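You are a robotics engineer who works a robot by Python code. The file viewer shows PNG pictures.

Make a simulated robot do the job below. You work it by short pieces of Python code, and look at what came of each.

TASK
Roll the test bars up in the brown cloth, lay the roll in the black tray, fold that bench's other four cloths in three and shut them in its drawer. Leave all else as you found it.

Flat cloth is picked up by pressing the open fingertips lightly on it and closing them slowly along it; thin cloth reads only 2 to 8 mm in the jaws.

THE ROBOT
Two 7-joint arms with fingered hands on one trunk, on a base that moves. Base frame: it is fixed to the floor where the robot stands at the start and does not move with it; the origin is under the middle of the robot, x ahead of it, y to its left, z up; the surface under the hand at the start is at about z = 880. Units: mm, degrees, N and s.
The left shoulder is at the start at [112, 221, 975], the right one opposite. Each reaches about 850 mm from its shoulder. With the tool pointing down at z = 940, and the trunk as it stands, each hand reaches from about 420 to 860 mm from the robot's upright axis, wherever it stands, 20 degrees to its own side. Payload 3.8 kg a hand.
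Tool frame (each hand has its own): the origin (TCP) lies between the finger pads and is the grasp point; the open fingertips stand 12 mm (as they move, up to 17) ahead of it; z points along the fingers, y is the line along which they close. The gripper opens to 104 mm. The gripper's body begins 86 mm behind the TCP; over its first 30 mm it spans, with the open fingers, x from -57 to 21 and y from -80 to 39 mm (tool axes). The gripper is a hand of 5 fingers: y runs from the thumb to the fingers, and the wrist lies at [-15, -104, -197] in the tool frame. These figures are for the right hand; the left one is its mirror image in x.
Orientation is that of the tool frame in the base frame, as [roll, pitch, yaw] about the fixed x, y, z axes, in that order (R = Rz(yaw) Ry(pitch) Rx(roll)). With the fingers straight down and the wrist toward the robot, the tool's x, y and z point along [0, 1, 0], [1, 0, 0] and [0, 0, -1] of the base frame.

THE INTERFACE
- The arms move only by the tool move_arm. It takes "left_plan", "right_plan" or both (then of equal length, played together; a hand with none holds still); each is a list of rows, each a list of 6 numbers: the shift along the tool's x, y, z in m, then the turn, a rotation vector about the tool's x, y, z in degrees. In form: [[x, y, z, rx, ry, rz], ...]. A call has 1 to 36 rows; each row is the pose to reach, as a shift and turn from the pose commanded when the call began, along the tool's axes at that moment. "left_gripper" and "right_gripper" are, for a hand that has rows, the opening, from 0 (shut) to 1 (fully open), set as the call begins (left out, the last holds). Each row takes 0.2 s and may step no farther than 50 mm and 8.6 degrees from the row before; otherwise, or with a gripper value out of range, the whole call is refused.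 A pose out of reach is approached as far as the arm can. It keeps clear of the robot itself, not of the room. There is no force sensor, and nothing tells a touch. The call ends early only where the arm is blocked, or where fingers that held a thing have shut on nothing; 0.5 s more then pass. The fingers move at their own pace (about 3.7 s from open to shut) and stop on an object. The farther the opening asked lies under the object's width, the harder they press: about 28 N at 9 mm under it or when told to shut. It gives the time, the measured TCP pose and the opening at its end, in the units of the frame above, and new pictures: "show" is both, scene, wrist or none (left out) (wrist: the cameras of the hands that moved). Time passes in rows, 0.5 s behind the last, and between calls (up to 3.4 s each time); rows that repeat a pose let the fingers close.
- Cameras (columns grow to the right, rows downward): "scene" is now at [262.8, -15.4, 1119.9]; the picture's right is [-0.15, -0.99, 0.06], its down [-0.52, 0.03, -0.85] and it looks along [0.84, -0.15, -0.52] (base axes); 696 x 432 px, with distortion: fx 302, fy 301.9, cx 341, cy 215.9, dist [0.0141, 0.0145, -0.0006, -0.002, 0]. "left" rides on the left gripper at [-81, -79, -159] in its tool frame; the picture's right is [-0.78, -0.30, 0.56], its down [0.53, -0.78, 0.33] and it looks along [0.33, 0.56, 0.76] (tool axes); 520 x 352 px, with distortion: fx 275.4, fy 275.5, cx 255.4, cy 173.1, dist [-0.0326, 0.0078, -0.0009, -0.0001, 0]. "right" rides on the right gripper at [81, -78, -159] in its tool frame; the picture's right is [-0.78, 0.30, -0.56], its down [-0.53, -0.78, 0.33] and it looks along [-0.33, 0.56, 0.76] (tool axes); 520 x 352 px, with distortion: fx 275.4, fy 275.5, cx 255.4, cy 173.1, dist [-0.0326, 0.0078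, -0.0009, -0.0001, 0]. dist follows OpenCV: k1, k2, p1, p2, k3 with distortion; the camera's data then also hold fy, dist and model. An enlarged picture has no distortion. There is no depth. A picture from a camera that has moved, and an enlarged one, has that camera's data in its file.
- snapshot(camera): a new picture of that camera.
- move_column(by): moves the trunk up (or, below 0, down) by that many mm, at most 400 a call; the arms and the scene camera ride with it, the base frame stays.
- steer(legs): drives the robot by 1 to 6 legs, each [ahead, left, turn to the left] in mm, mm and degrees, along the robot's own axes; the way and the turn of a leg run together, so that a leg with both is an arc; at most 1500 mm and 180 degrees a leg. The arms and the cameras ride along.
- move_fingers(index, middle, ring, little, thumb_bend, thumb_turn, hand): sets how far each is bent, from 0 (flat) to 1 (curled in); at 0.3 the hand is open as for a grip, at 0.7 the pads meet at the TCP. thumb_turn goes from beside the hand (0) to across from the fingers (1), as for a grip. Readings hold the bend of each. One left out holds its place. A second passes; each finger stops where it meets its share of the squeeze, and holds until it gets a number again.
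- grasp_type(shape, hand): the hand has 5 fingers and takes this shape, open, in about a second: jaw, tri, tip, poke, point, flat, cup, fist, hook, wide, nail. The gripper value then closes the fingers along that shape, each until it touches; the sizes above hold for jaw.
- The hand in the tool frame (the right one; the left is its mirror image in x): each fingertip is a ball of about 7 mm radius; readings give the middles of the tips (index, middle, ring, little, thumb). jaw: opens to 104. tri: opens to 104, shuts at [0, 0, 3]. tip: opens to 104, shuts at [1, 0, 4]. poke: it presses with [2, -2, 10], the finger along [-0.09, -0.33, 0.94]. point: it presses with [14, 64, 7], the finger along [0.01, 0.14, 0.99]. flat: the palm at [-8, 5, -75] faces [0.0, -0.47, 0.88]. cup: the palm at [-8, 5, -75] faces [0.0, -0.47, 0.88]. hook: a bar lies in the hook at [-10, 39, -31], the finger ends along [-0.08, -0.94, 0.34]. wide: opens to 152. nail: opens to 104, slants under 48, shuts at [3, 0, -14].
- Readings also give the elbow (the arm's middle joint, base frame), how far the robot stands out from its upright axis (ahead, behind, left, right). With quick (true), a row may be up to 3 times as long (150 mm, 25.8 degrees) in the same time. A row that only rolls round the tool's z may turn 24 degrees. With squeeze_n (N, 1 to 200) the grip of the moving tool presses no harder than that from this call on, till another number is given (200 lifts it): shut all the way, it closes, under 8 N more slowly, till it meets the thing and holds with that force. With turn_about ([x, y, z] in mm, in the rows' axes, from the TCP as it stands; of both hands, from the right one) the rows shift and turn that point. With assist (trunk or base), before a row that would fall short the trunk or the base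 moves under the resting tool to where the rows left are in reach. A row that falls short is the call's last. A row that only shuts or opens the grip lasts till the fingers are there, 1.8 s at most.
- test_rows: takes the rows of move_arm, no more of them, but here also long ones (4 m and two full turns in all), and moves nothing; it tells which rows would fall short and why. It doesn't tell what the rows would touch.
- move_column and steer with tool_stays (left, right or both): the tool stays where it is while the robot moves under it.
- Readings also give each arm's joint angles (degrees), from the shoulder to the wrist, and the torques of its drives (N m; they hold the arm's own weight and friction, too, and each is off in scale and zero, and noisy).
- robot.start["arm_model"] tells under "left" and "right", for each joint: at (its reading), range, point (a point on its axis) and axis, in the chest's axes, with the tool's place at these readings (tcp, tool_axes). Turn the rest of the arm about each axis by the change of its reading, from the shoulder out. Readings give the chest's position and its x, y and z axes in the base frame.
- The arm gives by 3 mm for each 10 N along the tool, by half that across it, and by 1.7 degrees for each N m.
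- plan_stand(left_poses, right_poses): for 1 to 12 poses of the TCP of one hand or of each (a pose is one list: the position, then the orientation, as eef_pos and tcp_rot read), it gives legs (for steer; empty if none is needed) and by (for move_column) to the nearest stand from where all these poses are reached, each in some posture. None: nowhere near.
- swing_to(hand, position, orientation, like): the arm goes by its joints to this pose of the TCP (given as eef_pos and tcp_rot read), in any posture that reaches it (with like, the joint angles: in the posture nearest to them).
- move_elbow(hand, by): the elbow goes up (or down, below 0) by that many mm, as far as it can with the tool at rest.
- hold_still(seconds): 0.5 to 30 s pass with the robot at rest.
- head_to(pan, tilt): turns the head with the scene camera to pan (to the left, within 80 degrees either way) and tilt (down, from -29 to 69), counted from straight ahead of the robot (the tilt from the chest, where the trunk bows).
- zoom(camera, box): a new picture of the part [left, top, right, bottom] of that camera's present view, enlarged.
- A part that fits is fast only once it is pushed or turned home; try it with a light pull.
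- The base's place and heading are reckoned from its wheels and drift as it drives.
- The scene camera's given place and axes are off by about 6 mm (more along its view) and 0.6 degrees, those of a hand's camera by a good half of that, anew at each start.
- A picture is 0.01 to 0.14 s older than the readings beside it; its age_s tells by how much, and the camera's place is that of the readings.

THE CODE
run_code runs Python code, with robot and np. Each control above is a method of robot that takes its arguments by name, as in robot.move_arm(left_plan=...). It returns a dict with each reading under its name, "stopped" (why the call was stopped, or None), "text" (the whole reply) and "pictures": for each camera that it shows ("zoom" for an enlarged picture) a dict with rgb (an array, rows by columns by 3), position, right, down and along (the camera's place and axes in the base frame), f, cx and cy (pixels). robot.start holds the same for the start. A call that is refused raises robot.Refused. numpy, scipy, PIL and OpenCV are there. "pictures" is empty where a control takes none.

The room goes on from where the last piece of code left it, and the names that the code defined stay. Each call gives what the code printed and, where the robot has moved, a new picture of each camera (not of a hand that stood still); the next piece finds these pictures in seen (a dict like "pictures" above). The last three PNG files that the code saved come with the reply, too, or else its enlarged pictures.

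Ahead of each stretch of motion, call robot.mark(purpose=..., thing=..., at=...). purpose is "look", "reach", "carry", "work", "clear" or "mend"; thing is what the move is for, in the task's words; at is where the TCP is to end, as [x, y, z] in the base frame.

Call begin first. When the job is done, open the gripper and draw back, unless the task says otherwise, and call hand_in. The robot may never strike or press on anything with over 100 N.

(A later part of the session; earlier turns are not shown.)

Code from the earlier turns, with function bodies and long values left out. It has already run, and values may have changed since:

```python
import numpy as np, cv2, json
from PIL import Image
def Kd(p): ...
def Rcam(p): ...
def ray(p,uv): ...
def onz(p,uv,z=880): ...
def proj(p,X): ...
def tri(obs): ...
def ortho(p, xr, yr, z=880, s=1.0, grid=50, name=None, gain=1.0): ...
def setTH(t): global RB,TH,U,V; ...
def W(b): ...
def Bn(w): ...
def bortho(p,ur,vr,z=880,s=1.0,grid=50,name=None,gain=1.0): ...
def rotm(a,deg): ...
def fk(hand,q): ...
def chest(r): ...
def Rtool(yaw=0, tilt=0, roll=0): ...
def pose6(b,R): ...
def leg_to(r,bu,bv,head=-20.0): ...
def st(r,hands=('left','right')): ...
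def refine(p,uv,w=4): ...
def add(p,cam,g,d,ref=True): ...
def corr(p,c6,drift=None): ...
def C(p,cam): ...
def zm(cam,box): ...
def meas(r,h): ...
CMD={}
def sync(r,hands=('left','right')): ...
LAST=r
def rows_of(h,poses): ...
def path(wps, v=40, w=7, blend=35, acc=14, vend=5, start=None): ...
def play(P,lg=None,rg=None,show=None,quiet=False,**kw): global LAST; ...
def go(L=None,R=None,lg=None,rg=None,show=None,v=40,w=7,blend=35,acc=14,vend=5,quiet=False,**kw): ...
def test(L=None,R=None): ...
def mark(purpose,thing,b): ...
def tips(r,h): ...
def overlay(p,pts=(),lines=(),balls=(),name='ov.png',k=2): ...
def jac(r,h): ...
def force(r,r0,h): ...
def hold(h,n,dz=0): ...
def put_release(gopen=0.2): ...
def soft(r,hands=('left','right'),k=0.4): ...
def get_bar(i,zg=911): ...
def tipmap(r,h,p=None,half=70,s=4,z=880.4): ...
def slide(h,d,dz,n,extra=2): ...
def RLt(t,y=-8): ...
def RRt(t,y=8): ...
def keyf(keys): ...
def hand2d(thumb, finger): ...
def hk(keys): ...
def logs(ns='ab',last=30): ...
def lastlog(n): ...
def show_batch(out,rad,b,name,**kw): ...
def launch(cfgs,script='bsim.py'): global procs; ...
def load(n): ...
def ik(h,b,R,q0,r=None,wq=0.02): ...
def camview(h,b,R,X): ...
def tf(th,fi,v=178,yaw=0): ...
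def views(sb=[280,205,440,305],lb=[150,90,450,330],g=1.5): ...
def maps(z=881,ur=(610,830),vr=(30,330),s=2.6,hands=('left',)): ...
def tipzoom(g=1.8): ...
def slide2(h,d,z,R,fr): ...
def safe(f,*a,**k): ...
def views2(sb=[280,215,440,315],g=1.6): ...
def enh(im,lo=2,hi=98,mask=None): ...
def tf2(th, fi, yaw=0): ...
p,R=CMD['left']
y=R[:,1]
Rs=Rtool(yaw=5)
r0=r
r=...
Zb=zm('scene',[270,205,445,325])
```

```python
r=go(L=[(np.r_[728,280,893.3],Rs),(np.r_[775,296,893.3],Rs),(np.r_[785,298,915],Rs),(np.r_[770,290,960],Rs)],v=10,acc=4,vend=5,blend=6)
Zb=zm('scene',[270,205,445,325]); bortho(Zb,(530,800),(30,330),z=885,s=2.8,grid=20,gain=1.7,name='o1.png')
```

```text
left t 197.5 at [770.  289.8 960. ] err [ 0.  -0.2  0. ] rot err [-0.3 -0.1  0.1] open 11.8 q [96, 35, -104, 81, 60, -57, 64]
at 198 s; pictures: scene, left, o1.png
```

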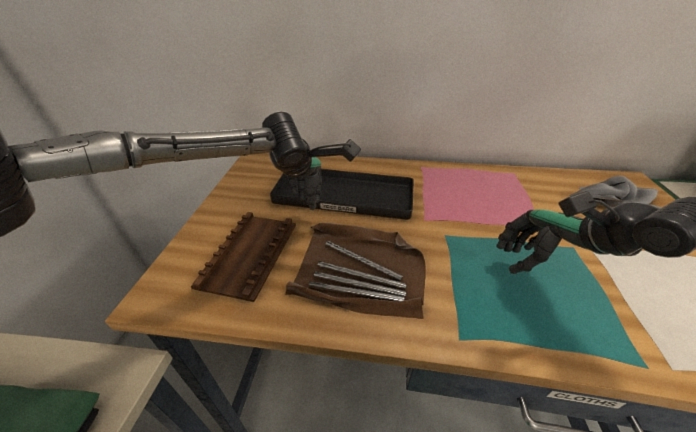

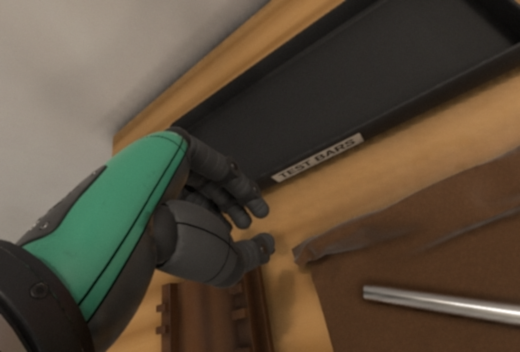

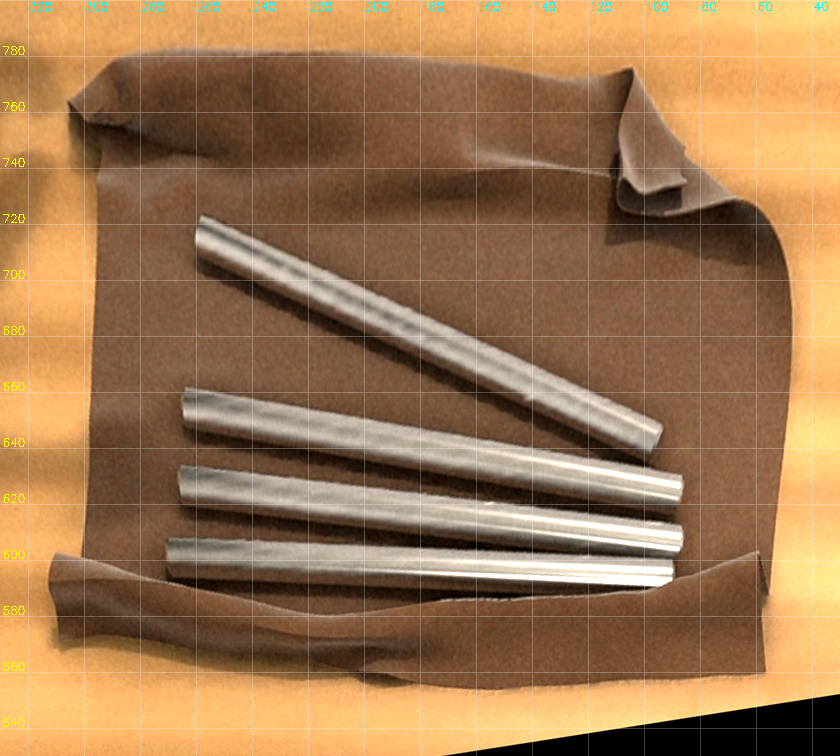

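```python
soft(r,['left'],0.6)
a=tf2((640,245,42),(724,230,11)); b=tf2((590,212,40),(675,207,11)); c=tf2((566,188,34),(652,188,11))
mark('mend','test bars',c[0])
r=go(L=[(a[0]+[0,0,35],a[1]),a],lg=0.70,v=14,acc=6,vend=3,blend=20); r0=r
r=go(L=[b,c],v=7,acc=3,vend=2,blend=15); print(force(r,r0,'left'),tips(r,'left').round())
Zb=zm('scene',[270,205,445,325]); a_=bortho(Zb,(530,800),(30,330),z=885,s=2,grid=20,gain=1.7); Image.fromarray(np.hstack([a_,bortho(C(seen['left'],'left'),(530,800),(30,330),z=885,s=2,grid=20,gain=1.5) if False else bortho(C(robot.snapshot(camera='left')['pictures']['left'],'left'),(530,800),(30,330),z=885,s=2,grid=20,gain=1.5)])).save('o1.png')
```

```text
left t 200.3 at [683.8 237.4 909.9] err [-0.3  0.3 -0.7] rot err [ 0.1 -0.1  0.2] open 71.0 q [92, 30, -102, 80, 78, -64, 44]
left t 203.7 at [610.7 187.8 906.6] err [ 0.  -0.2 -0.2] rot err [-0.1  0.2 -0. ] open 71.9 q [94, 32, -105, 101, 64, -68, 77]
[ 0.4 -0.3  2.8] [[651. 182. 892.]
 [652. 198. 890.]
 [653. 214. 895.]
 [658. 231. 907.]
 [568. 188. 915.]]
at 204 s; pictures: scene, left, o1.png
```

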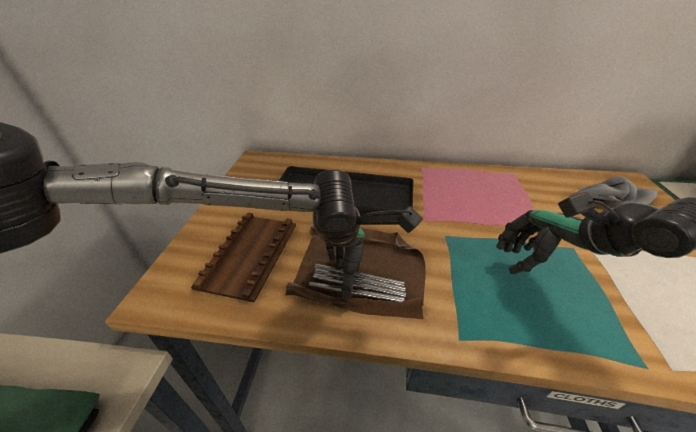

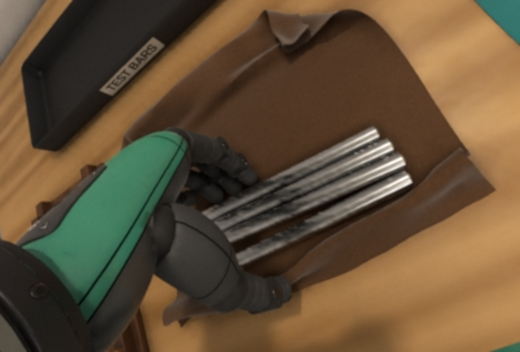

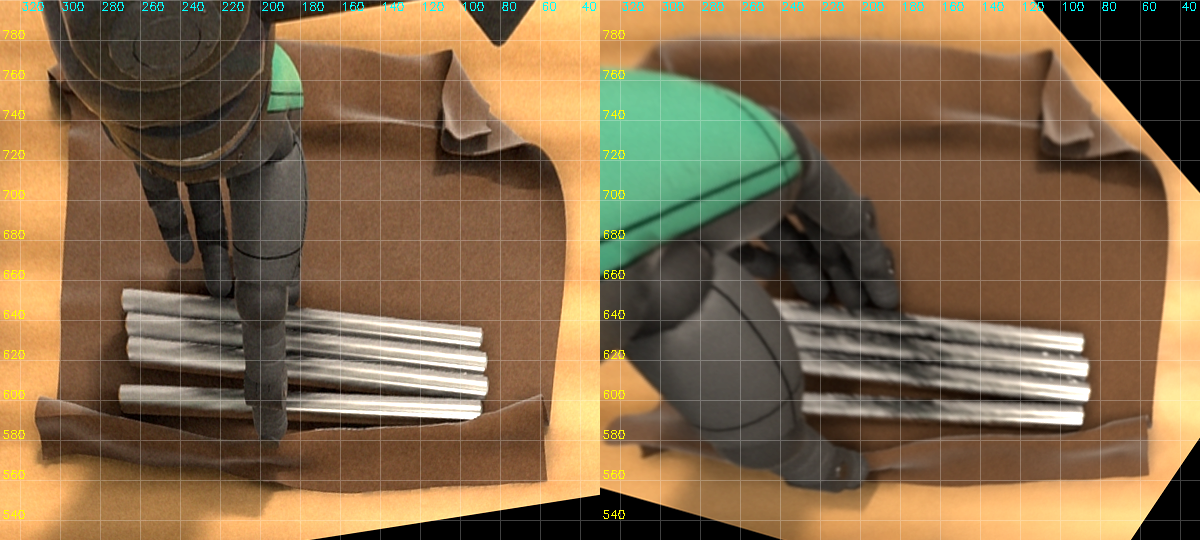

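```python
Ry=Rtool(yaw=4)
a=tf2((562,177,6.0),(649,183,9)); mark('work','brown cloth',[616,180,894])
r=go(L=[a],v=6,w=3,acc=3,vend=2); print(force(r,r0,'left'),tips(r,'left').round())
rows=[tf2((562+21*f,177+1.5*f,6.3),(649,183,9.5)) for f in(.4,.65,.85,1,1)]
r=safe(play,{'left':rows},lg=0.47,squeeze_n=9); print(force(r,r0,'left'),tips(r,'left').round())
Zb,Zl,Zr=views(sb=[270,215,445,335],lb=[150,90,520,352])
```

```text
left t 206.0 at [605.4 179.7 893.5] err [ 0.1 -0.3  1.5] rot err [0.1 0.2 0.3] open 71.0 q [92, 31, -111, 112, 39, -73, 100]
[-0.4 -1.   3.2] [[649. 177. 891.]
 [648. 194. 891.]
 [647. 209. 895.]
 [647. 226. 908.]
 [562. 177. 889.]]
left t 207.5 at [614.7 179.9 894.8] err [-0.9 -0.8  2.4] rot err [-0.   0.3  0.1] open 48.0 q [91, 31, -110, 110, 38, -72, 99]
[-1.9 -1.4  5.4] [[646. 176. 892.]
 [646. 193. 892.]
 [644. 210. 897.]
 [644. 226. 908.]
 [583. 178. 891.]]
at 208 s; pictures: scene, left, v1.png, v2.png
```

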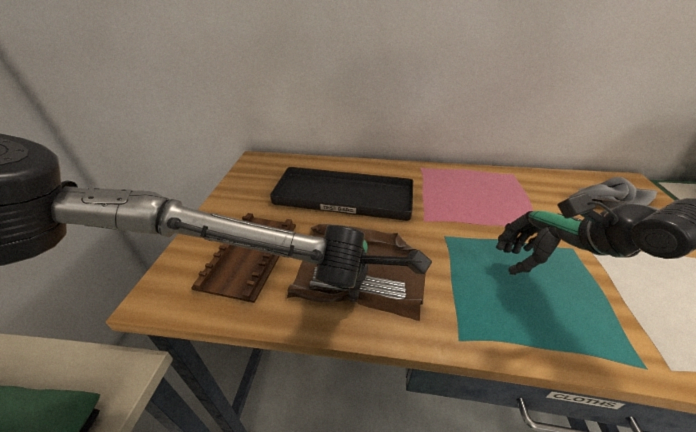

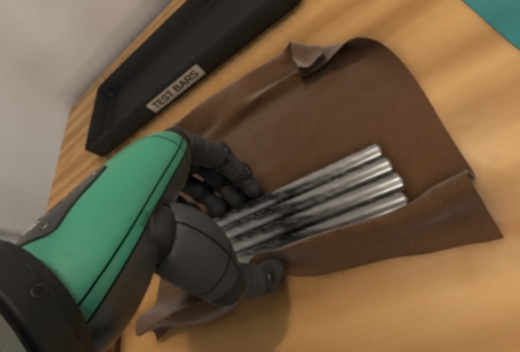

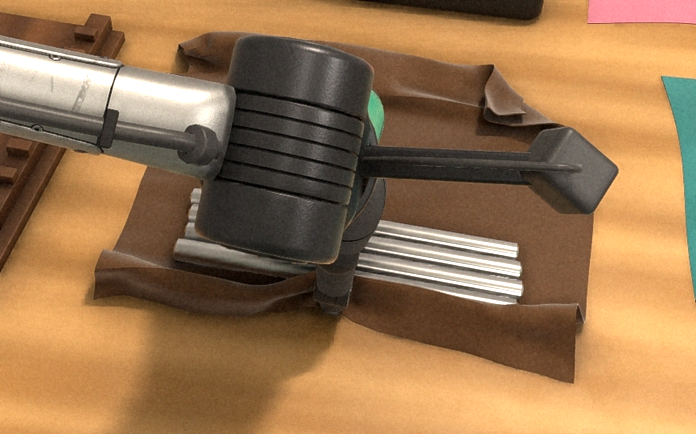

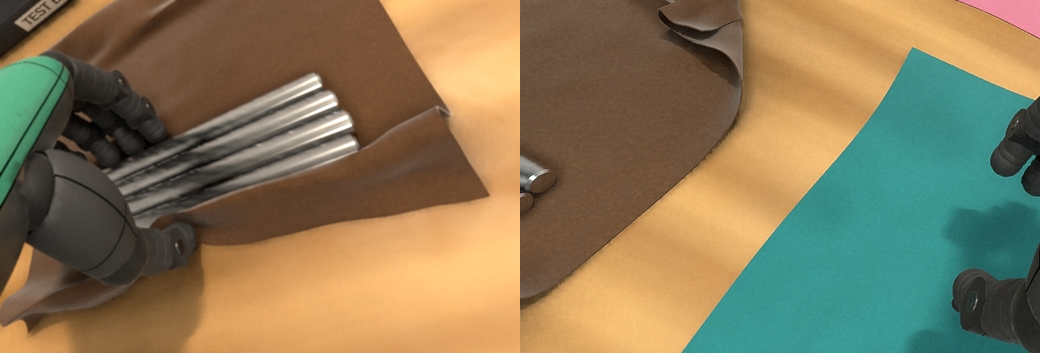

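```python
cur=CMD['left']; mark('reach','brown cloth',[578,289,892])
play({'left':[(cur[0]+[0,0,dz],cur[1]) for dz in (3,5,10,18,28)]},lg=0.55,quiet=True)
RL5=rotm([1,0,0],-2)@Rtool(yaw=-5,tilt=0.7); RR5=rotm([1,0,0],2)@Rtool(yaw=5,tilt=0.7)
r=go(L=[(np.r_[590,250,948],RL5),(np.r_[582,289,942],RL5),(np.r_[582,289,918],RL5)],R=[(np.r_[610,0,950],rotm([1,0,0],10)@Rtool(yaw=5)),(np.r_[577,68,942],RR5),(np.r_[577,68,918],RR5)],lg=0.30,rg=0.30,v=25,vend=3,blend=20)
soft(r,k=0.8)
Image.fromarray(np.hstack([tipmap(r,'left',z=882),tipmap(r,'right',z=882)])).save('o1.png')
Zb=zm('scene',[270,205,445,325]); Image.fromarray(np.clip(Zb['rgb']*1.6,0,255).astype(np.uint8)).save('o2.png')
```

```text
left t 211.7 at [581.8 288.4 917.9] err [-0.2 -0.6 -0.1] rot err [0.2 0.4 0.1] open 32.5 q [97, 59, -114, 126, 40, -58, 81]
right t 211.7 at [577.2  68.5 918.3] err [0.2 0.5 0.3] rot err [ 0.2 -0.2  0.1] open 29.1 q [96, 44, -112, 124, -141, 66, -88]
at 212 s; pictures: scene, right, left, o1.png, o2.png
```

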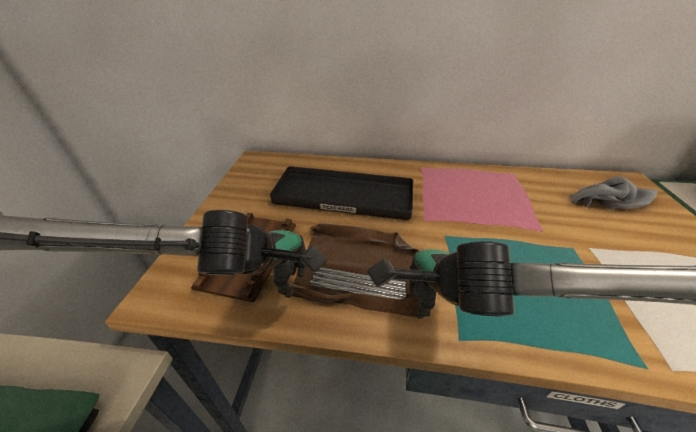

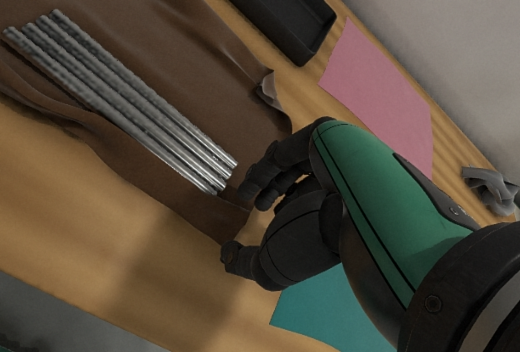

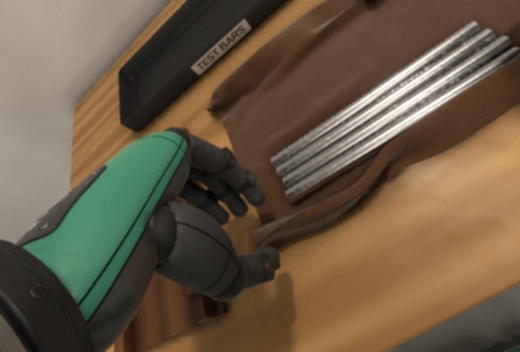

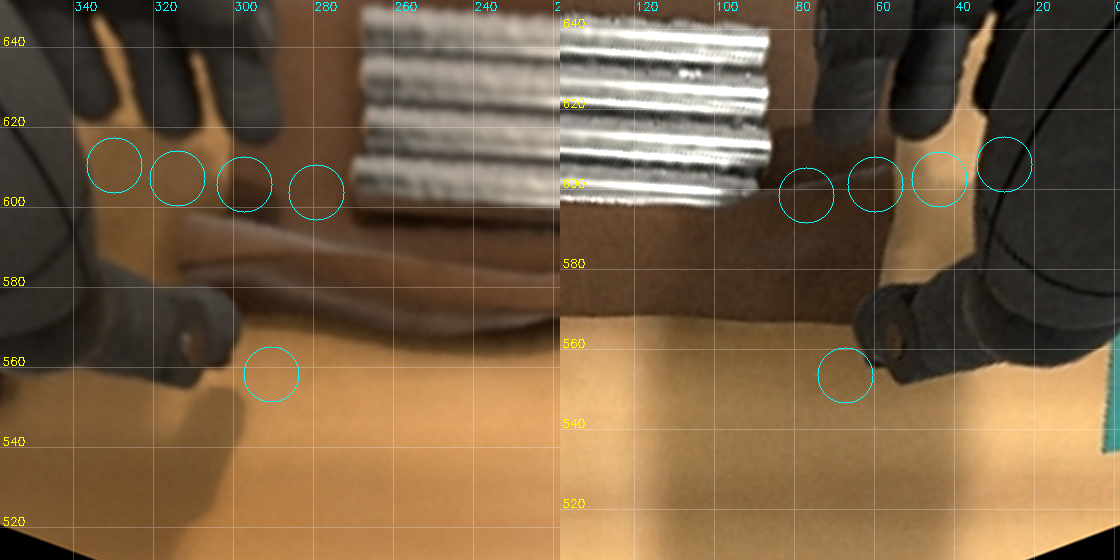

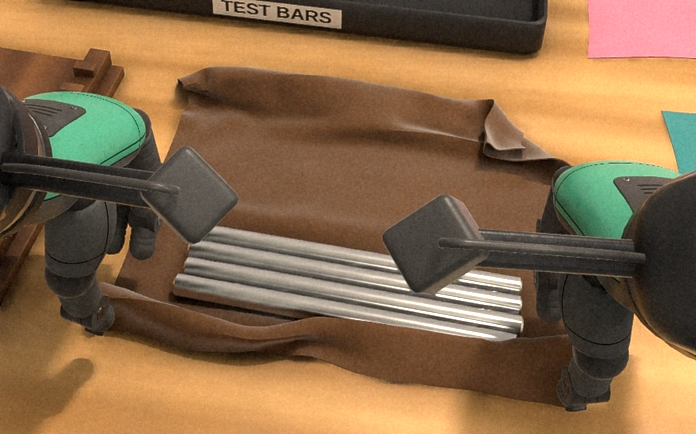

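```python
r0=r
r=go(L=[(np.r_[586,289.5,902],RL5),(np.r_[586,289.5,891],RL5)],R=[(np.r_[587,67.5,902],RR5),(np.r_[587,67.5,891],RR5)],v=8,acc=4,vend=1.5,blend=4)
mark('work','brown cloth',[625,288,912])
fr=[.3,.6,.85,1,1,1,1]
r=safe(play,{'left':slide2('left',7,891,RL5,fr),'right':slide2('right',7,891,RR5,fr)},lg=0,rg=0,squeeze_n=12)
for h in('left','right'): print(force(r,r0,h),r[h+'_fingertips'])
tipzoom()
```

```text
left t 213.4 at [586.1 289.8 892.9] err [0.1 0.3 1.9] rot err [-0.3 -0.4  0.1] open 32.9 q [95, 57, -116, 123, 35, -55, 84]
right t 213.4 at [586.9  67.2 893.9] err [-0.1 -0.3  2.9] rot err [ 0.1 -0.   0.1] open 29.8 q [93, 43, -113, 120, -144, 63, -88]
left t 215.3 at [592.6 289.3 893.7] err [-0.4  0.4  2.7] rot err [-0.2 -0.4  0.1] open 0.0 q [95, 57, -116, 122, 36, -55, 83]
right t 215.3 at [593.3  69.  895. ] err [-0.7  0.9  4. ] rot err [0.3 0.2 0.3] open 0.0 q [93, 42, -112, 118, -143, 63, -89]
[ 1.3 -1.   3.7] [[-7.7, 2.9, 3.4], [11.3, 0.7, 3.6], [27.9, -1.1, -0.3], [43.1, 1.8, -11.8], [0.2, -8.9, 4.1]]
[0.3 1.4 4. ] [[7.8, 4.0, 4.3], [-10.7, 2.5, 5.1], [-26.7, -0.3, 0.6], [-42.8, 1.6, -12.6], [0.0, -9.9, 4.7]]
at 215 s; pictures: scene, right, left, o1.png
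```

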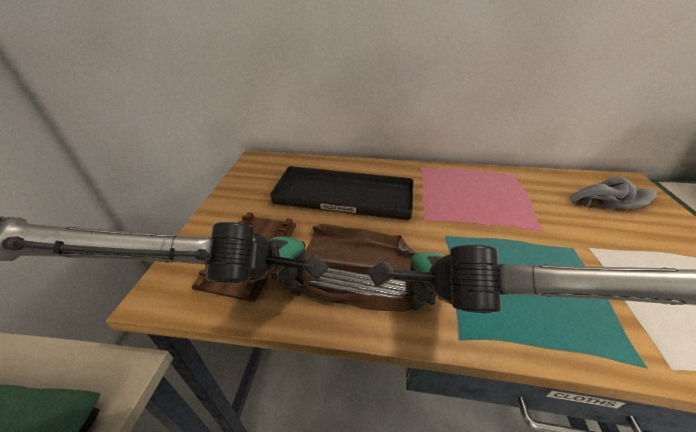

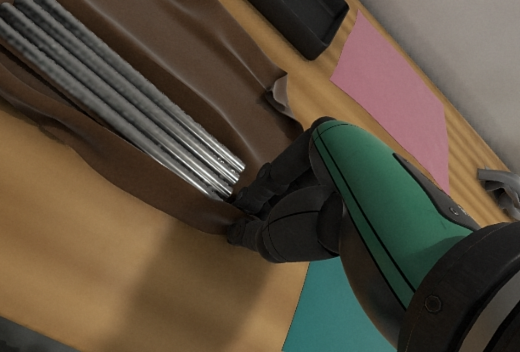

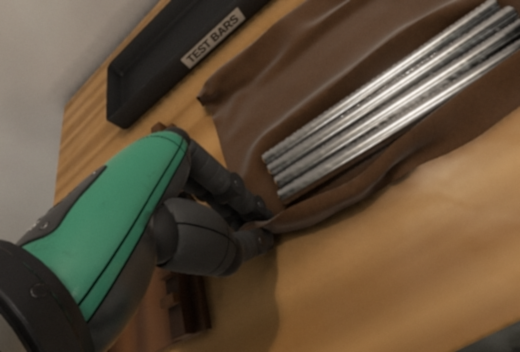

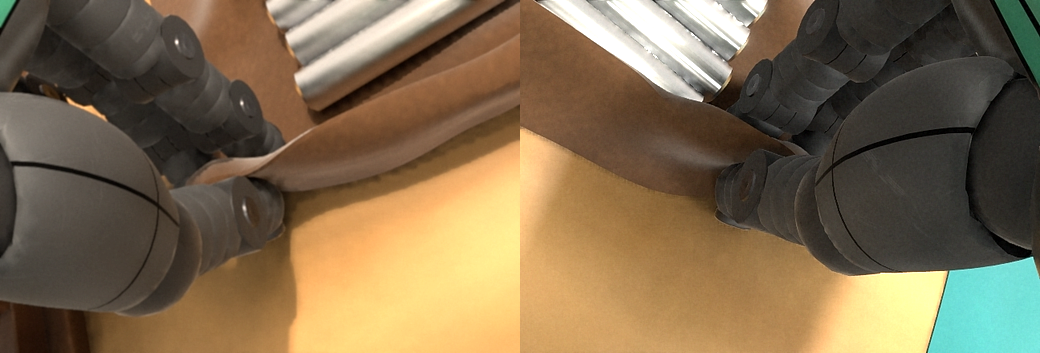

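```python
def RLx(t): return rotm([1,0,0],-2)@Rtool(yaw=-6,tilt=t)
def RRx(t): return rotm([1,0,0],2)@Rtool(yaw=6,tilt=t)
r=safe(go,L=[([600,291,912],RLx(-8)),([622,293,918],RLx(-24)),([642,293,913],RLx(-38))],R=[([600,67,912],RRx(-8)),([622,65,918],RRx(-24)),([642,65,913],RRx(-38))],v=8,w=4,acc=4,vend=2,blend=12)
Zb,Zl,Zr=views2(sb=[270,205,445,325])
```

```text
left t 221.1 at [642.4 293.9 912.9] err [ 0.4  0.9 -0.1] rot err [-0.  -0.3  0.1] open 0.0 q [95, 32, -108, 74, 98, -73, 34]
right t 221.1 at [641.9  64.9 913.5] err [-0.1 -0.1  0.5] rot err [-0.   0.2 -0.2] open 0.0 q [92, 23, -103, 70, -85, 76, -139]
at 221 s; pictures: scene, right, left, v1.png, v2.png
```

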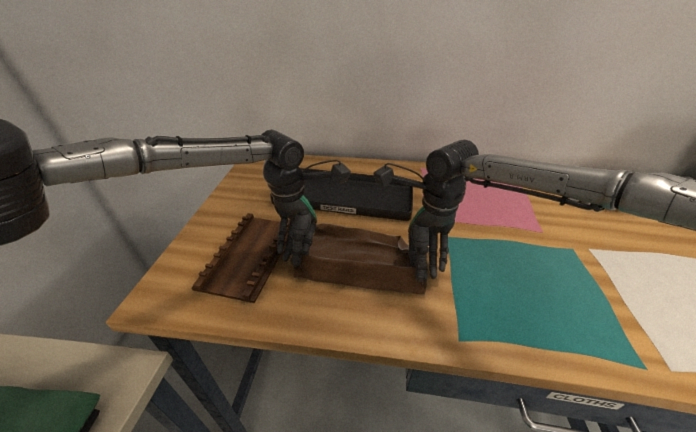

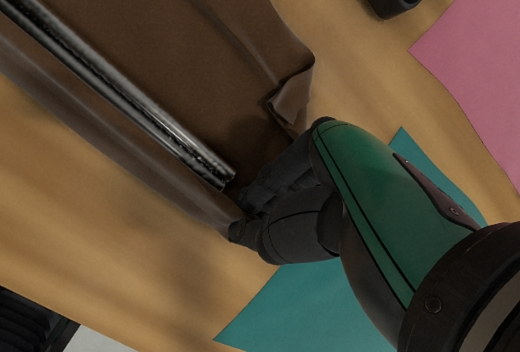

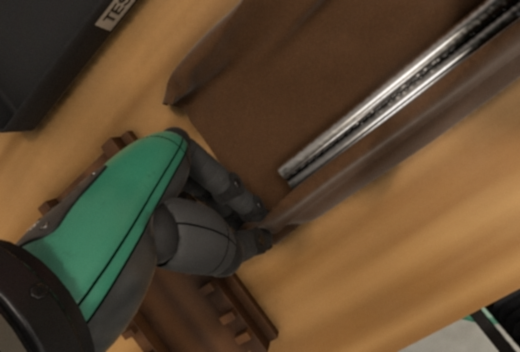

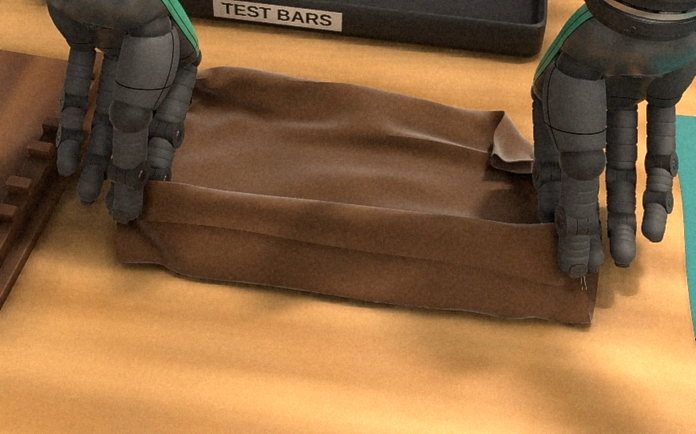

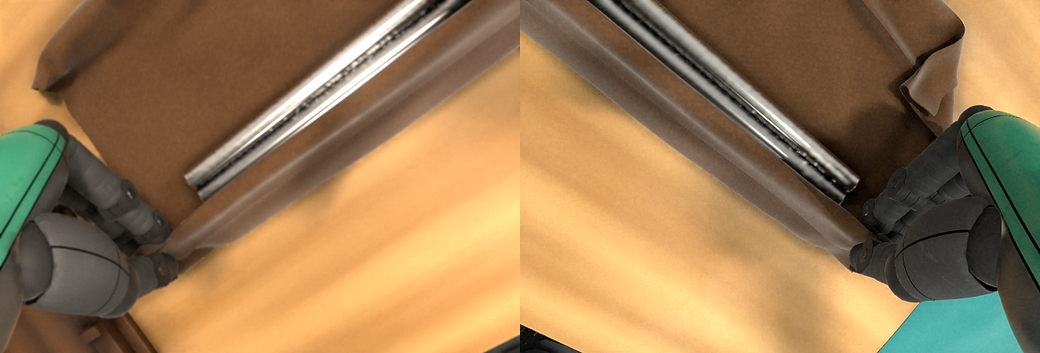

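```python
r=safe(go,L=[([650,293,906],RLx(-38))],R=[([650,65,906],RRx(-38))],v=5,w=4,acc=3,vend=2)
mark('clear','brown cloth',[700,293,935])
r=go(L=[([656,293,908],RLx(-32)),([672,293,918],RLx(-20)),([715,292,945],RLx(-3))],R=[([656,65,908],RRx(-32)),([672,65,918],RRx(-20)),([715,60,945],RRx(-3))],lg=0.36,rg=0.36,v=12,w=5,acc=2.5,vend=4,blend=10)
soft(r,k=0.6)
Zb=zm('scene',[270,205,445,325]); a=bortho(Zb,(570,800),(30,330),z=884,s=2.6,grid=20,gain=1.7); Image.fromarray(a).save('o1.png')
a=bortho(C(seen['left'],'left'),(600,800),(170,330),z=882,s=3,grid=20,gain=1.6) if False else None
Lp=C(robot.snapshot(camera='left')['pictures']['left'],'left'); Rp_=C(robot.snapshot(camera='right')['pictures']['right'],'right')
Image.fromarray(np.hstack([bortho(Lp,(610,810),(170,330),z=882,s=3.2,grid=20,gain=1.6),bortho(Rp_,(610,810),(30,190),z=882,s=3.2,grid=20,gain=1.9)])).save('o2.png')
```

```text
left t 226.1 at [649.5 293.8 906.6] err [-0.5  0.8  0.6] rot err [-0.  -0.3  0.1] open 0.0 q [94, 31, -108, 71, 98, -73, 32]
right t 226.1 at [650.4  64.7 906.4] err [ 0.4 -0.3  0.4] rot err [ 0.1  0.2 -0.2] open 0.0 q [91, 22, -103, 67, -85, 76, -141]
left t 229.0 at [715.3 293.4 945.1] err [0.3 1.4 0.1] rot err [-0.3 -0.1  0. ] open 37.5 q [101, 43, -112, 93, 66, -48, 57]
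right t 229.0 at [714.5  59.3 945.2] err [-0.5 -0.7  0.2] rot err [-0.   0.2 -0.1] open 37.5 q [99, 34, -109, 91, -117, 54, -114]
at 229 s; pictures: scene, right, left, o1.png, o2.png
```

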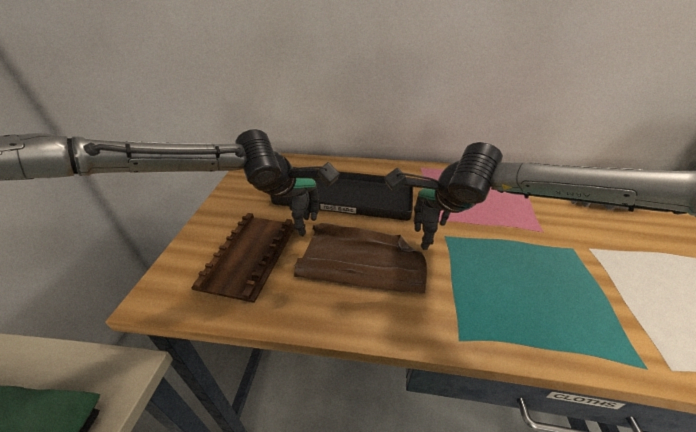

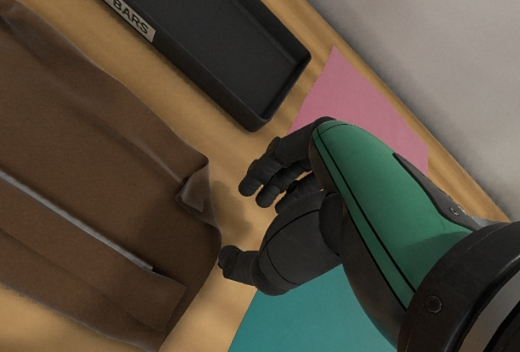

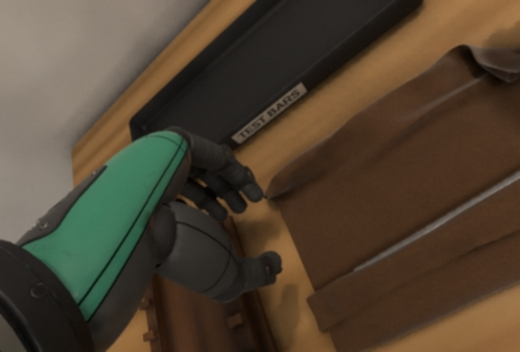

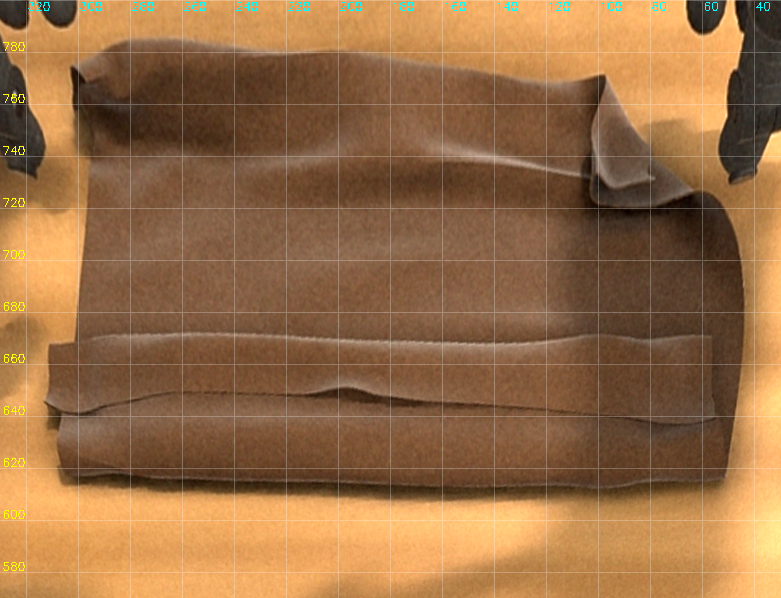

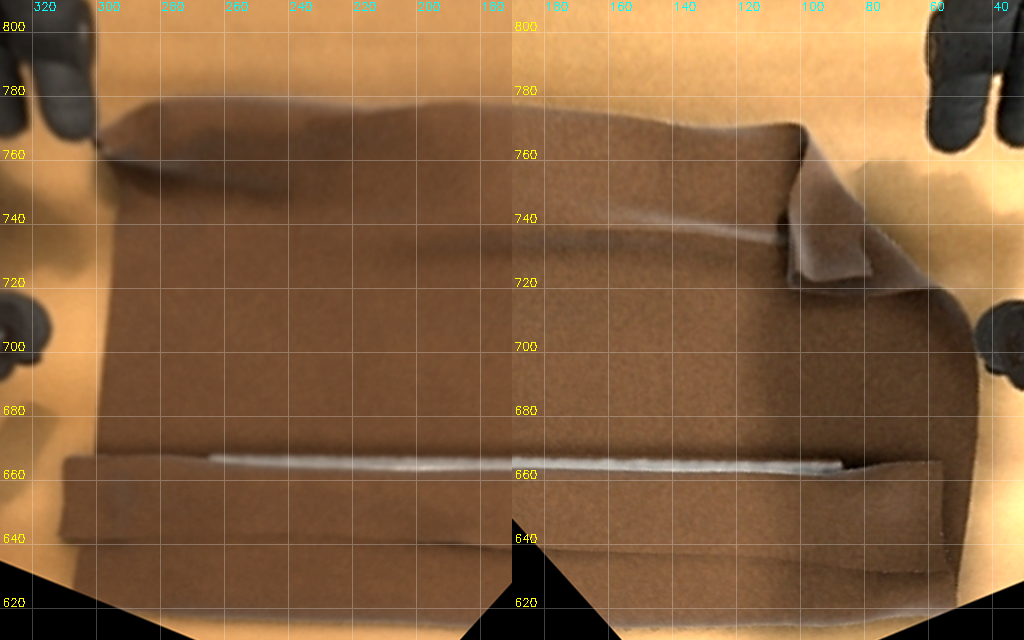

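```python
a=zm('left',[250,60,450,220]); b=zm('right',[60,50,260,240]); c=zm('scene',[300,212,430,262])
Image.fromarray(np.clip(np.hstack([a['rgb']*1.6,b['rgb']*2.0]),0,255).astype(np.uint8)).save('o1.png'); Image.fromarray(np.clip(c['rgb']*1.7,0,255).astype(np.uint8)).save('o2.png')
a=zm('left',[255,160,335,225]); b=zm('right',[155,135,235,235]); Image.fromarray(np.clip(np.hstack([a['rgb']*1.6,b['rgb']*2.0]),0,255).astype(np.uint8)).save('o3.png')
```

```text
at 229 s; pictures: o1.png, o2.png, o3.png
```

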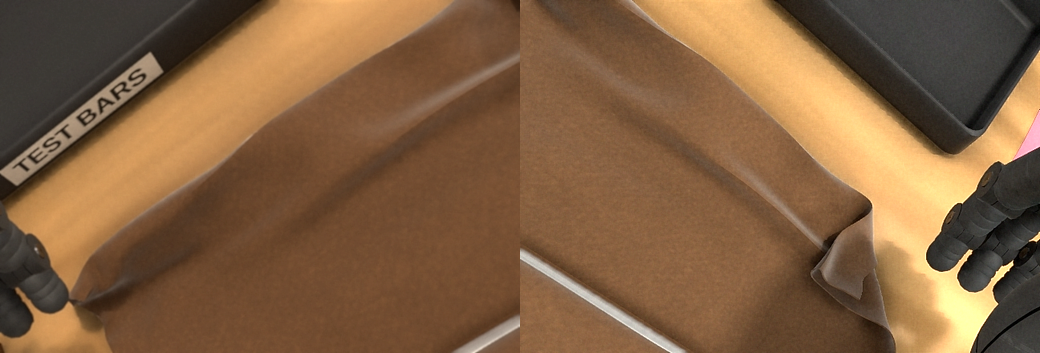

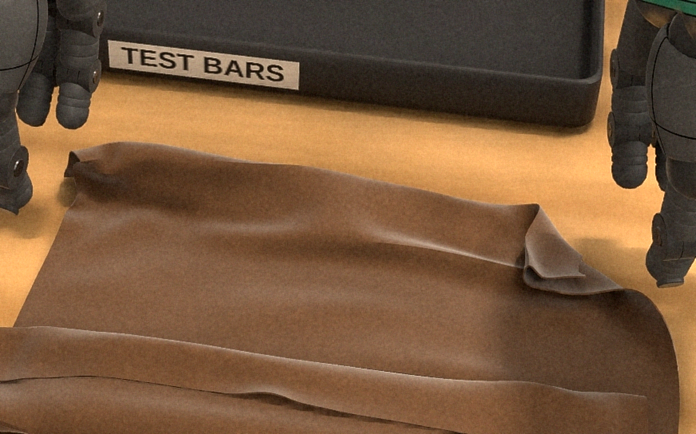

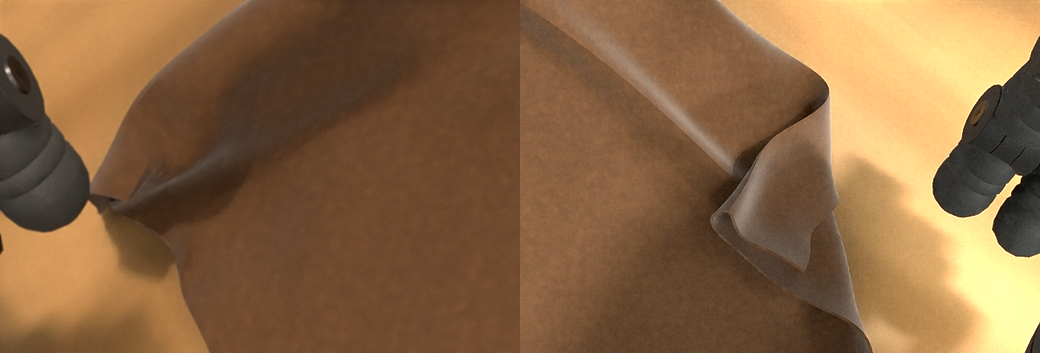

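```python
RLs=Rtool(yaw=-14); RRs=Rtool(yaw=14)
mark('mend','brown cloth',[785,62,893])
r=go(L=[(np.r_[755,280,935],RLs),(np.r_[762,275,918],RLs)],R=[(np.r_[728,84,935],RRs),(np.r_[732,89,918],RRs)],lg=0.10,rg=0.10,v=10,acc=5,vend=4,blend=10); r0=r
r=go(L=[(np.r_[763,274,910],RLs),(np.r_[763,274,908],RLs)],R=[(np.r_[733,89,893.3],RRs),(np.r_[785,60,893],RRs)],v=8,acc=4,vend=3,blend=3)
print(force(r,r0,'right'))
Zb=zm('scene',[270,195,445,305]); b=zm('right',[60,100,320,300]); Image.fromarray(np.clip(Zb['rgb']*1.6,0,255).astype(np.uint8)).save('o1.png'); Image.fromarray(np.clip(b['rgb']*1.9,0,255).astype(np.uint8)).save('o2.png')
```

```text
left t 231.1 at [762.5 275.7 919. ] err [0.5 0.7 1. ] rot err [-0.  -0.2 -0.2] open 9.6 q [97, 34, -113, 79, 70, -39, 45]
right t 231.1 at [732.1  89.  918.1] err [ 0.1 -0.   0.1] rot err [0.  0.2 0. ] open 10.8 q [95, 28, -110, 85, -120, 47, -120]
left t 234.0 at [762.5 275.2 909. ] err [-0.5  1.2  1. ] rot err [-0.1 -0.3 -0.1] open 9.6 q [96, 34, -113, 78, 69, -39, 45]
right t 234.0 at [784.9  60.6 894.7] err [-0.1  0.6  1.7] rot err [0.2 0.1 0.1] open 10.5 q [91, 24, -109, 68, -112, 41, -134]
[-1.1  0.1  3.7]
at 234 s; pictures: scene, right, left, o1.png, o2.png
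```

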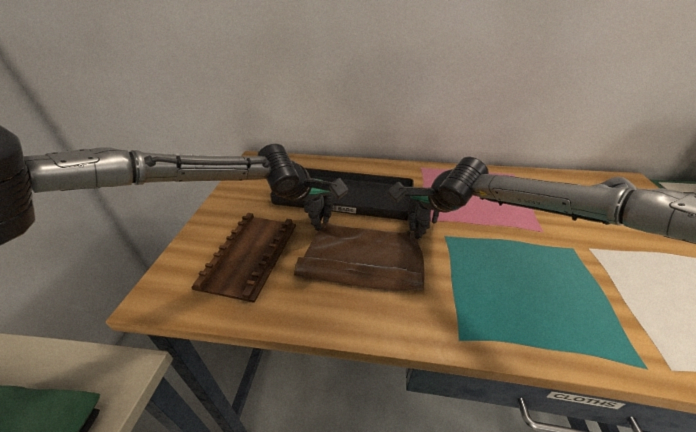

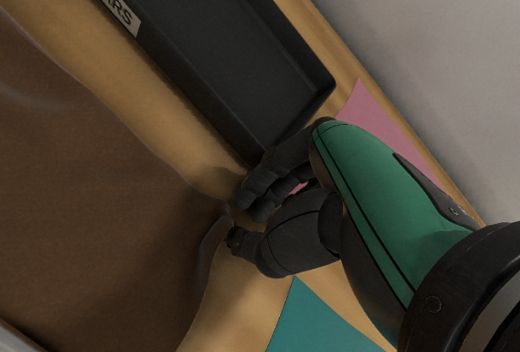

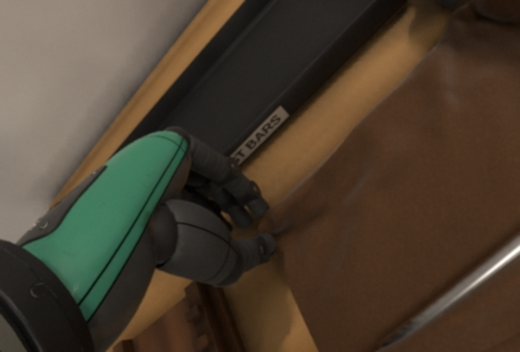

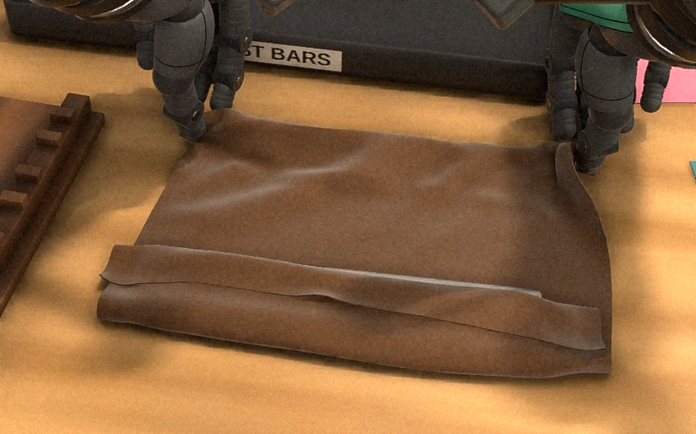

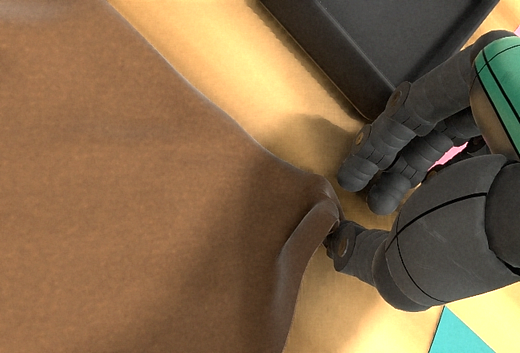

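```python
bortho(Zb,(590,820),(30,330),z=884,s=2.6,grid=20,gain=1.7,name='o1.png');
```

```text
at 234 s; pictures: o1.png
```

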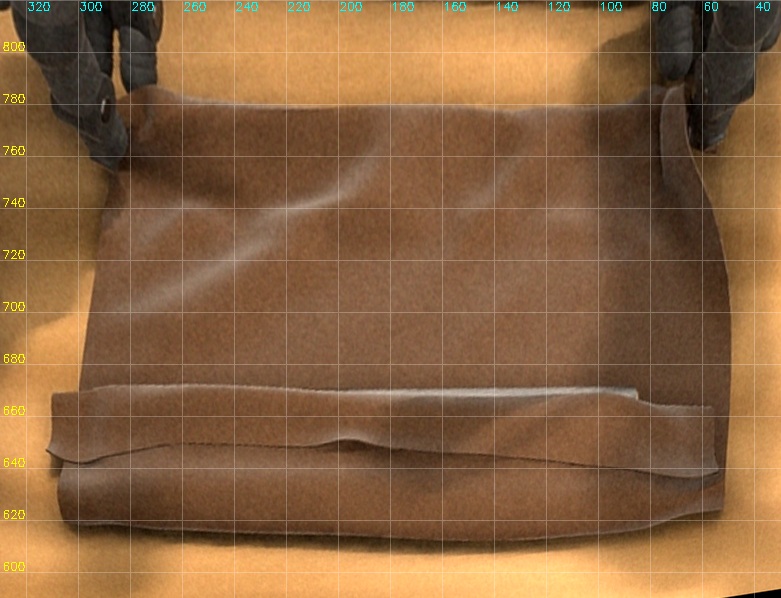

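```python
from PIL import Image
p=robot.snapshot(camera='scene')['pictures']['scene']
Image.fromarray(p['rgb']).resize((1392,864),Image.LANCZOS).save('scene.png')
views2()
```

```text
at 234 s; pictures: scene.png, v1.png, v2.png
```

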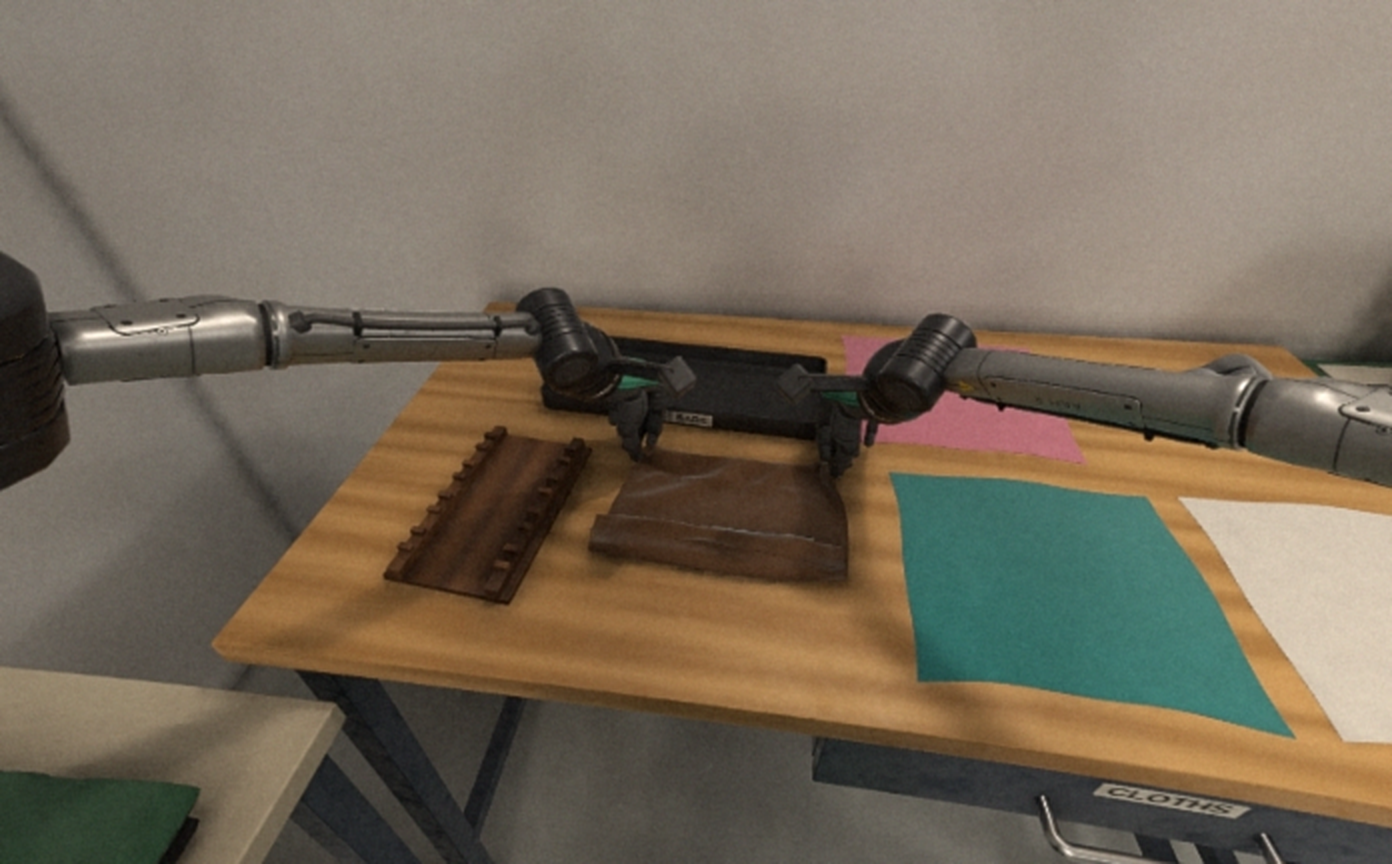

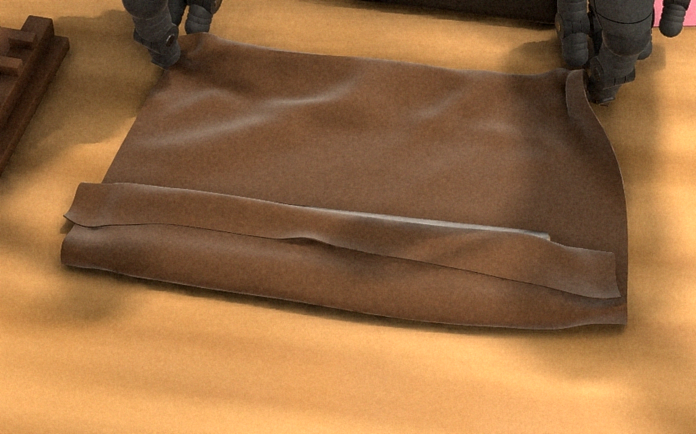

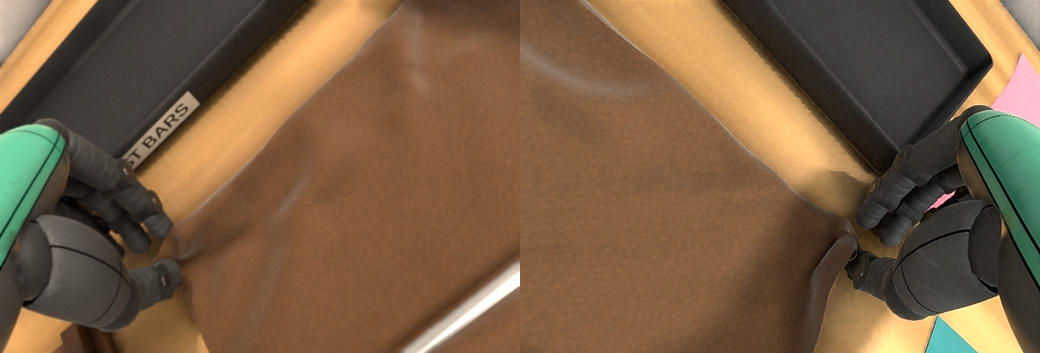

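```python
a=bortho(zm('scene',[280,215,440,305]),(600,830),(20,340),z=882,s=3,grid=20,gain=1.9); Image.fromarray(a).save('o1.png')
ims=[]
for h,vr in(('left',(150,330)),('right',(30,210))):
    b=bortho(C(robot.snapshot(camera=h)['pictures'][h],h),(660,830),vr,z=882,s=4,grid=20,gain=1.8)
    for t in tips(LAST,h): cv2.circle(b,(int((vr[1]-t[1])*4),int((830-t[0])*4)),int(7*4),(0,255,255),1)
    ims.append(b)
Image.fromarray(np.hstack(ims)).save('o2.png')
st(LAST); print(tips(LAST,'left').round(1)); print(tips(LAST,'right').round(1))
```

```text
t 234.0 stop None base [132.4 137.9] -19.4 chest z 1226.0
left [762.5 275.2 909. ] y [ 0.97 -0.24  0.01] z [ 0.01 -0.   -1.  ] open 9.6 q [95.7, 34.0, -112.7, 78.5, 68.6, -38.6, 45.4] elb [ 418.  501. 1220.]
right [784.9  60.6 894.7] y [ 0.97  0.24 -0.  ] z [-0.  0. -1.] open 10.5 q [90.8, 24.0, -108.7, 67.8, -112.2, 40.7, -133.8] elb [ 445. -174. 1199.]
[[774.5 266.  904.8]
 [776.6 282.9 905.5]
 [781.  299.2 908.6]
 [786.8 313.  921.7]
 [749.4 278.4 905.7]]
[[796.2  69.3 891. ]
 [799.2  54.  890. ]
 [803.8  36.2 894.8]
 [809.   22.6 906.9]
 [772.9  56.2 892. ]]
at 234 s; pictures: o1.png, o2.png
```

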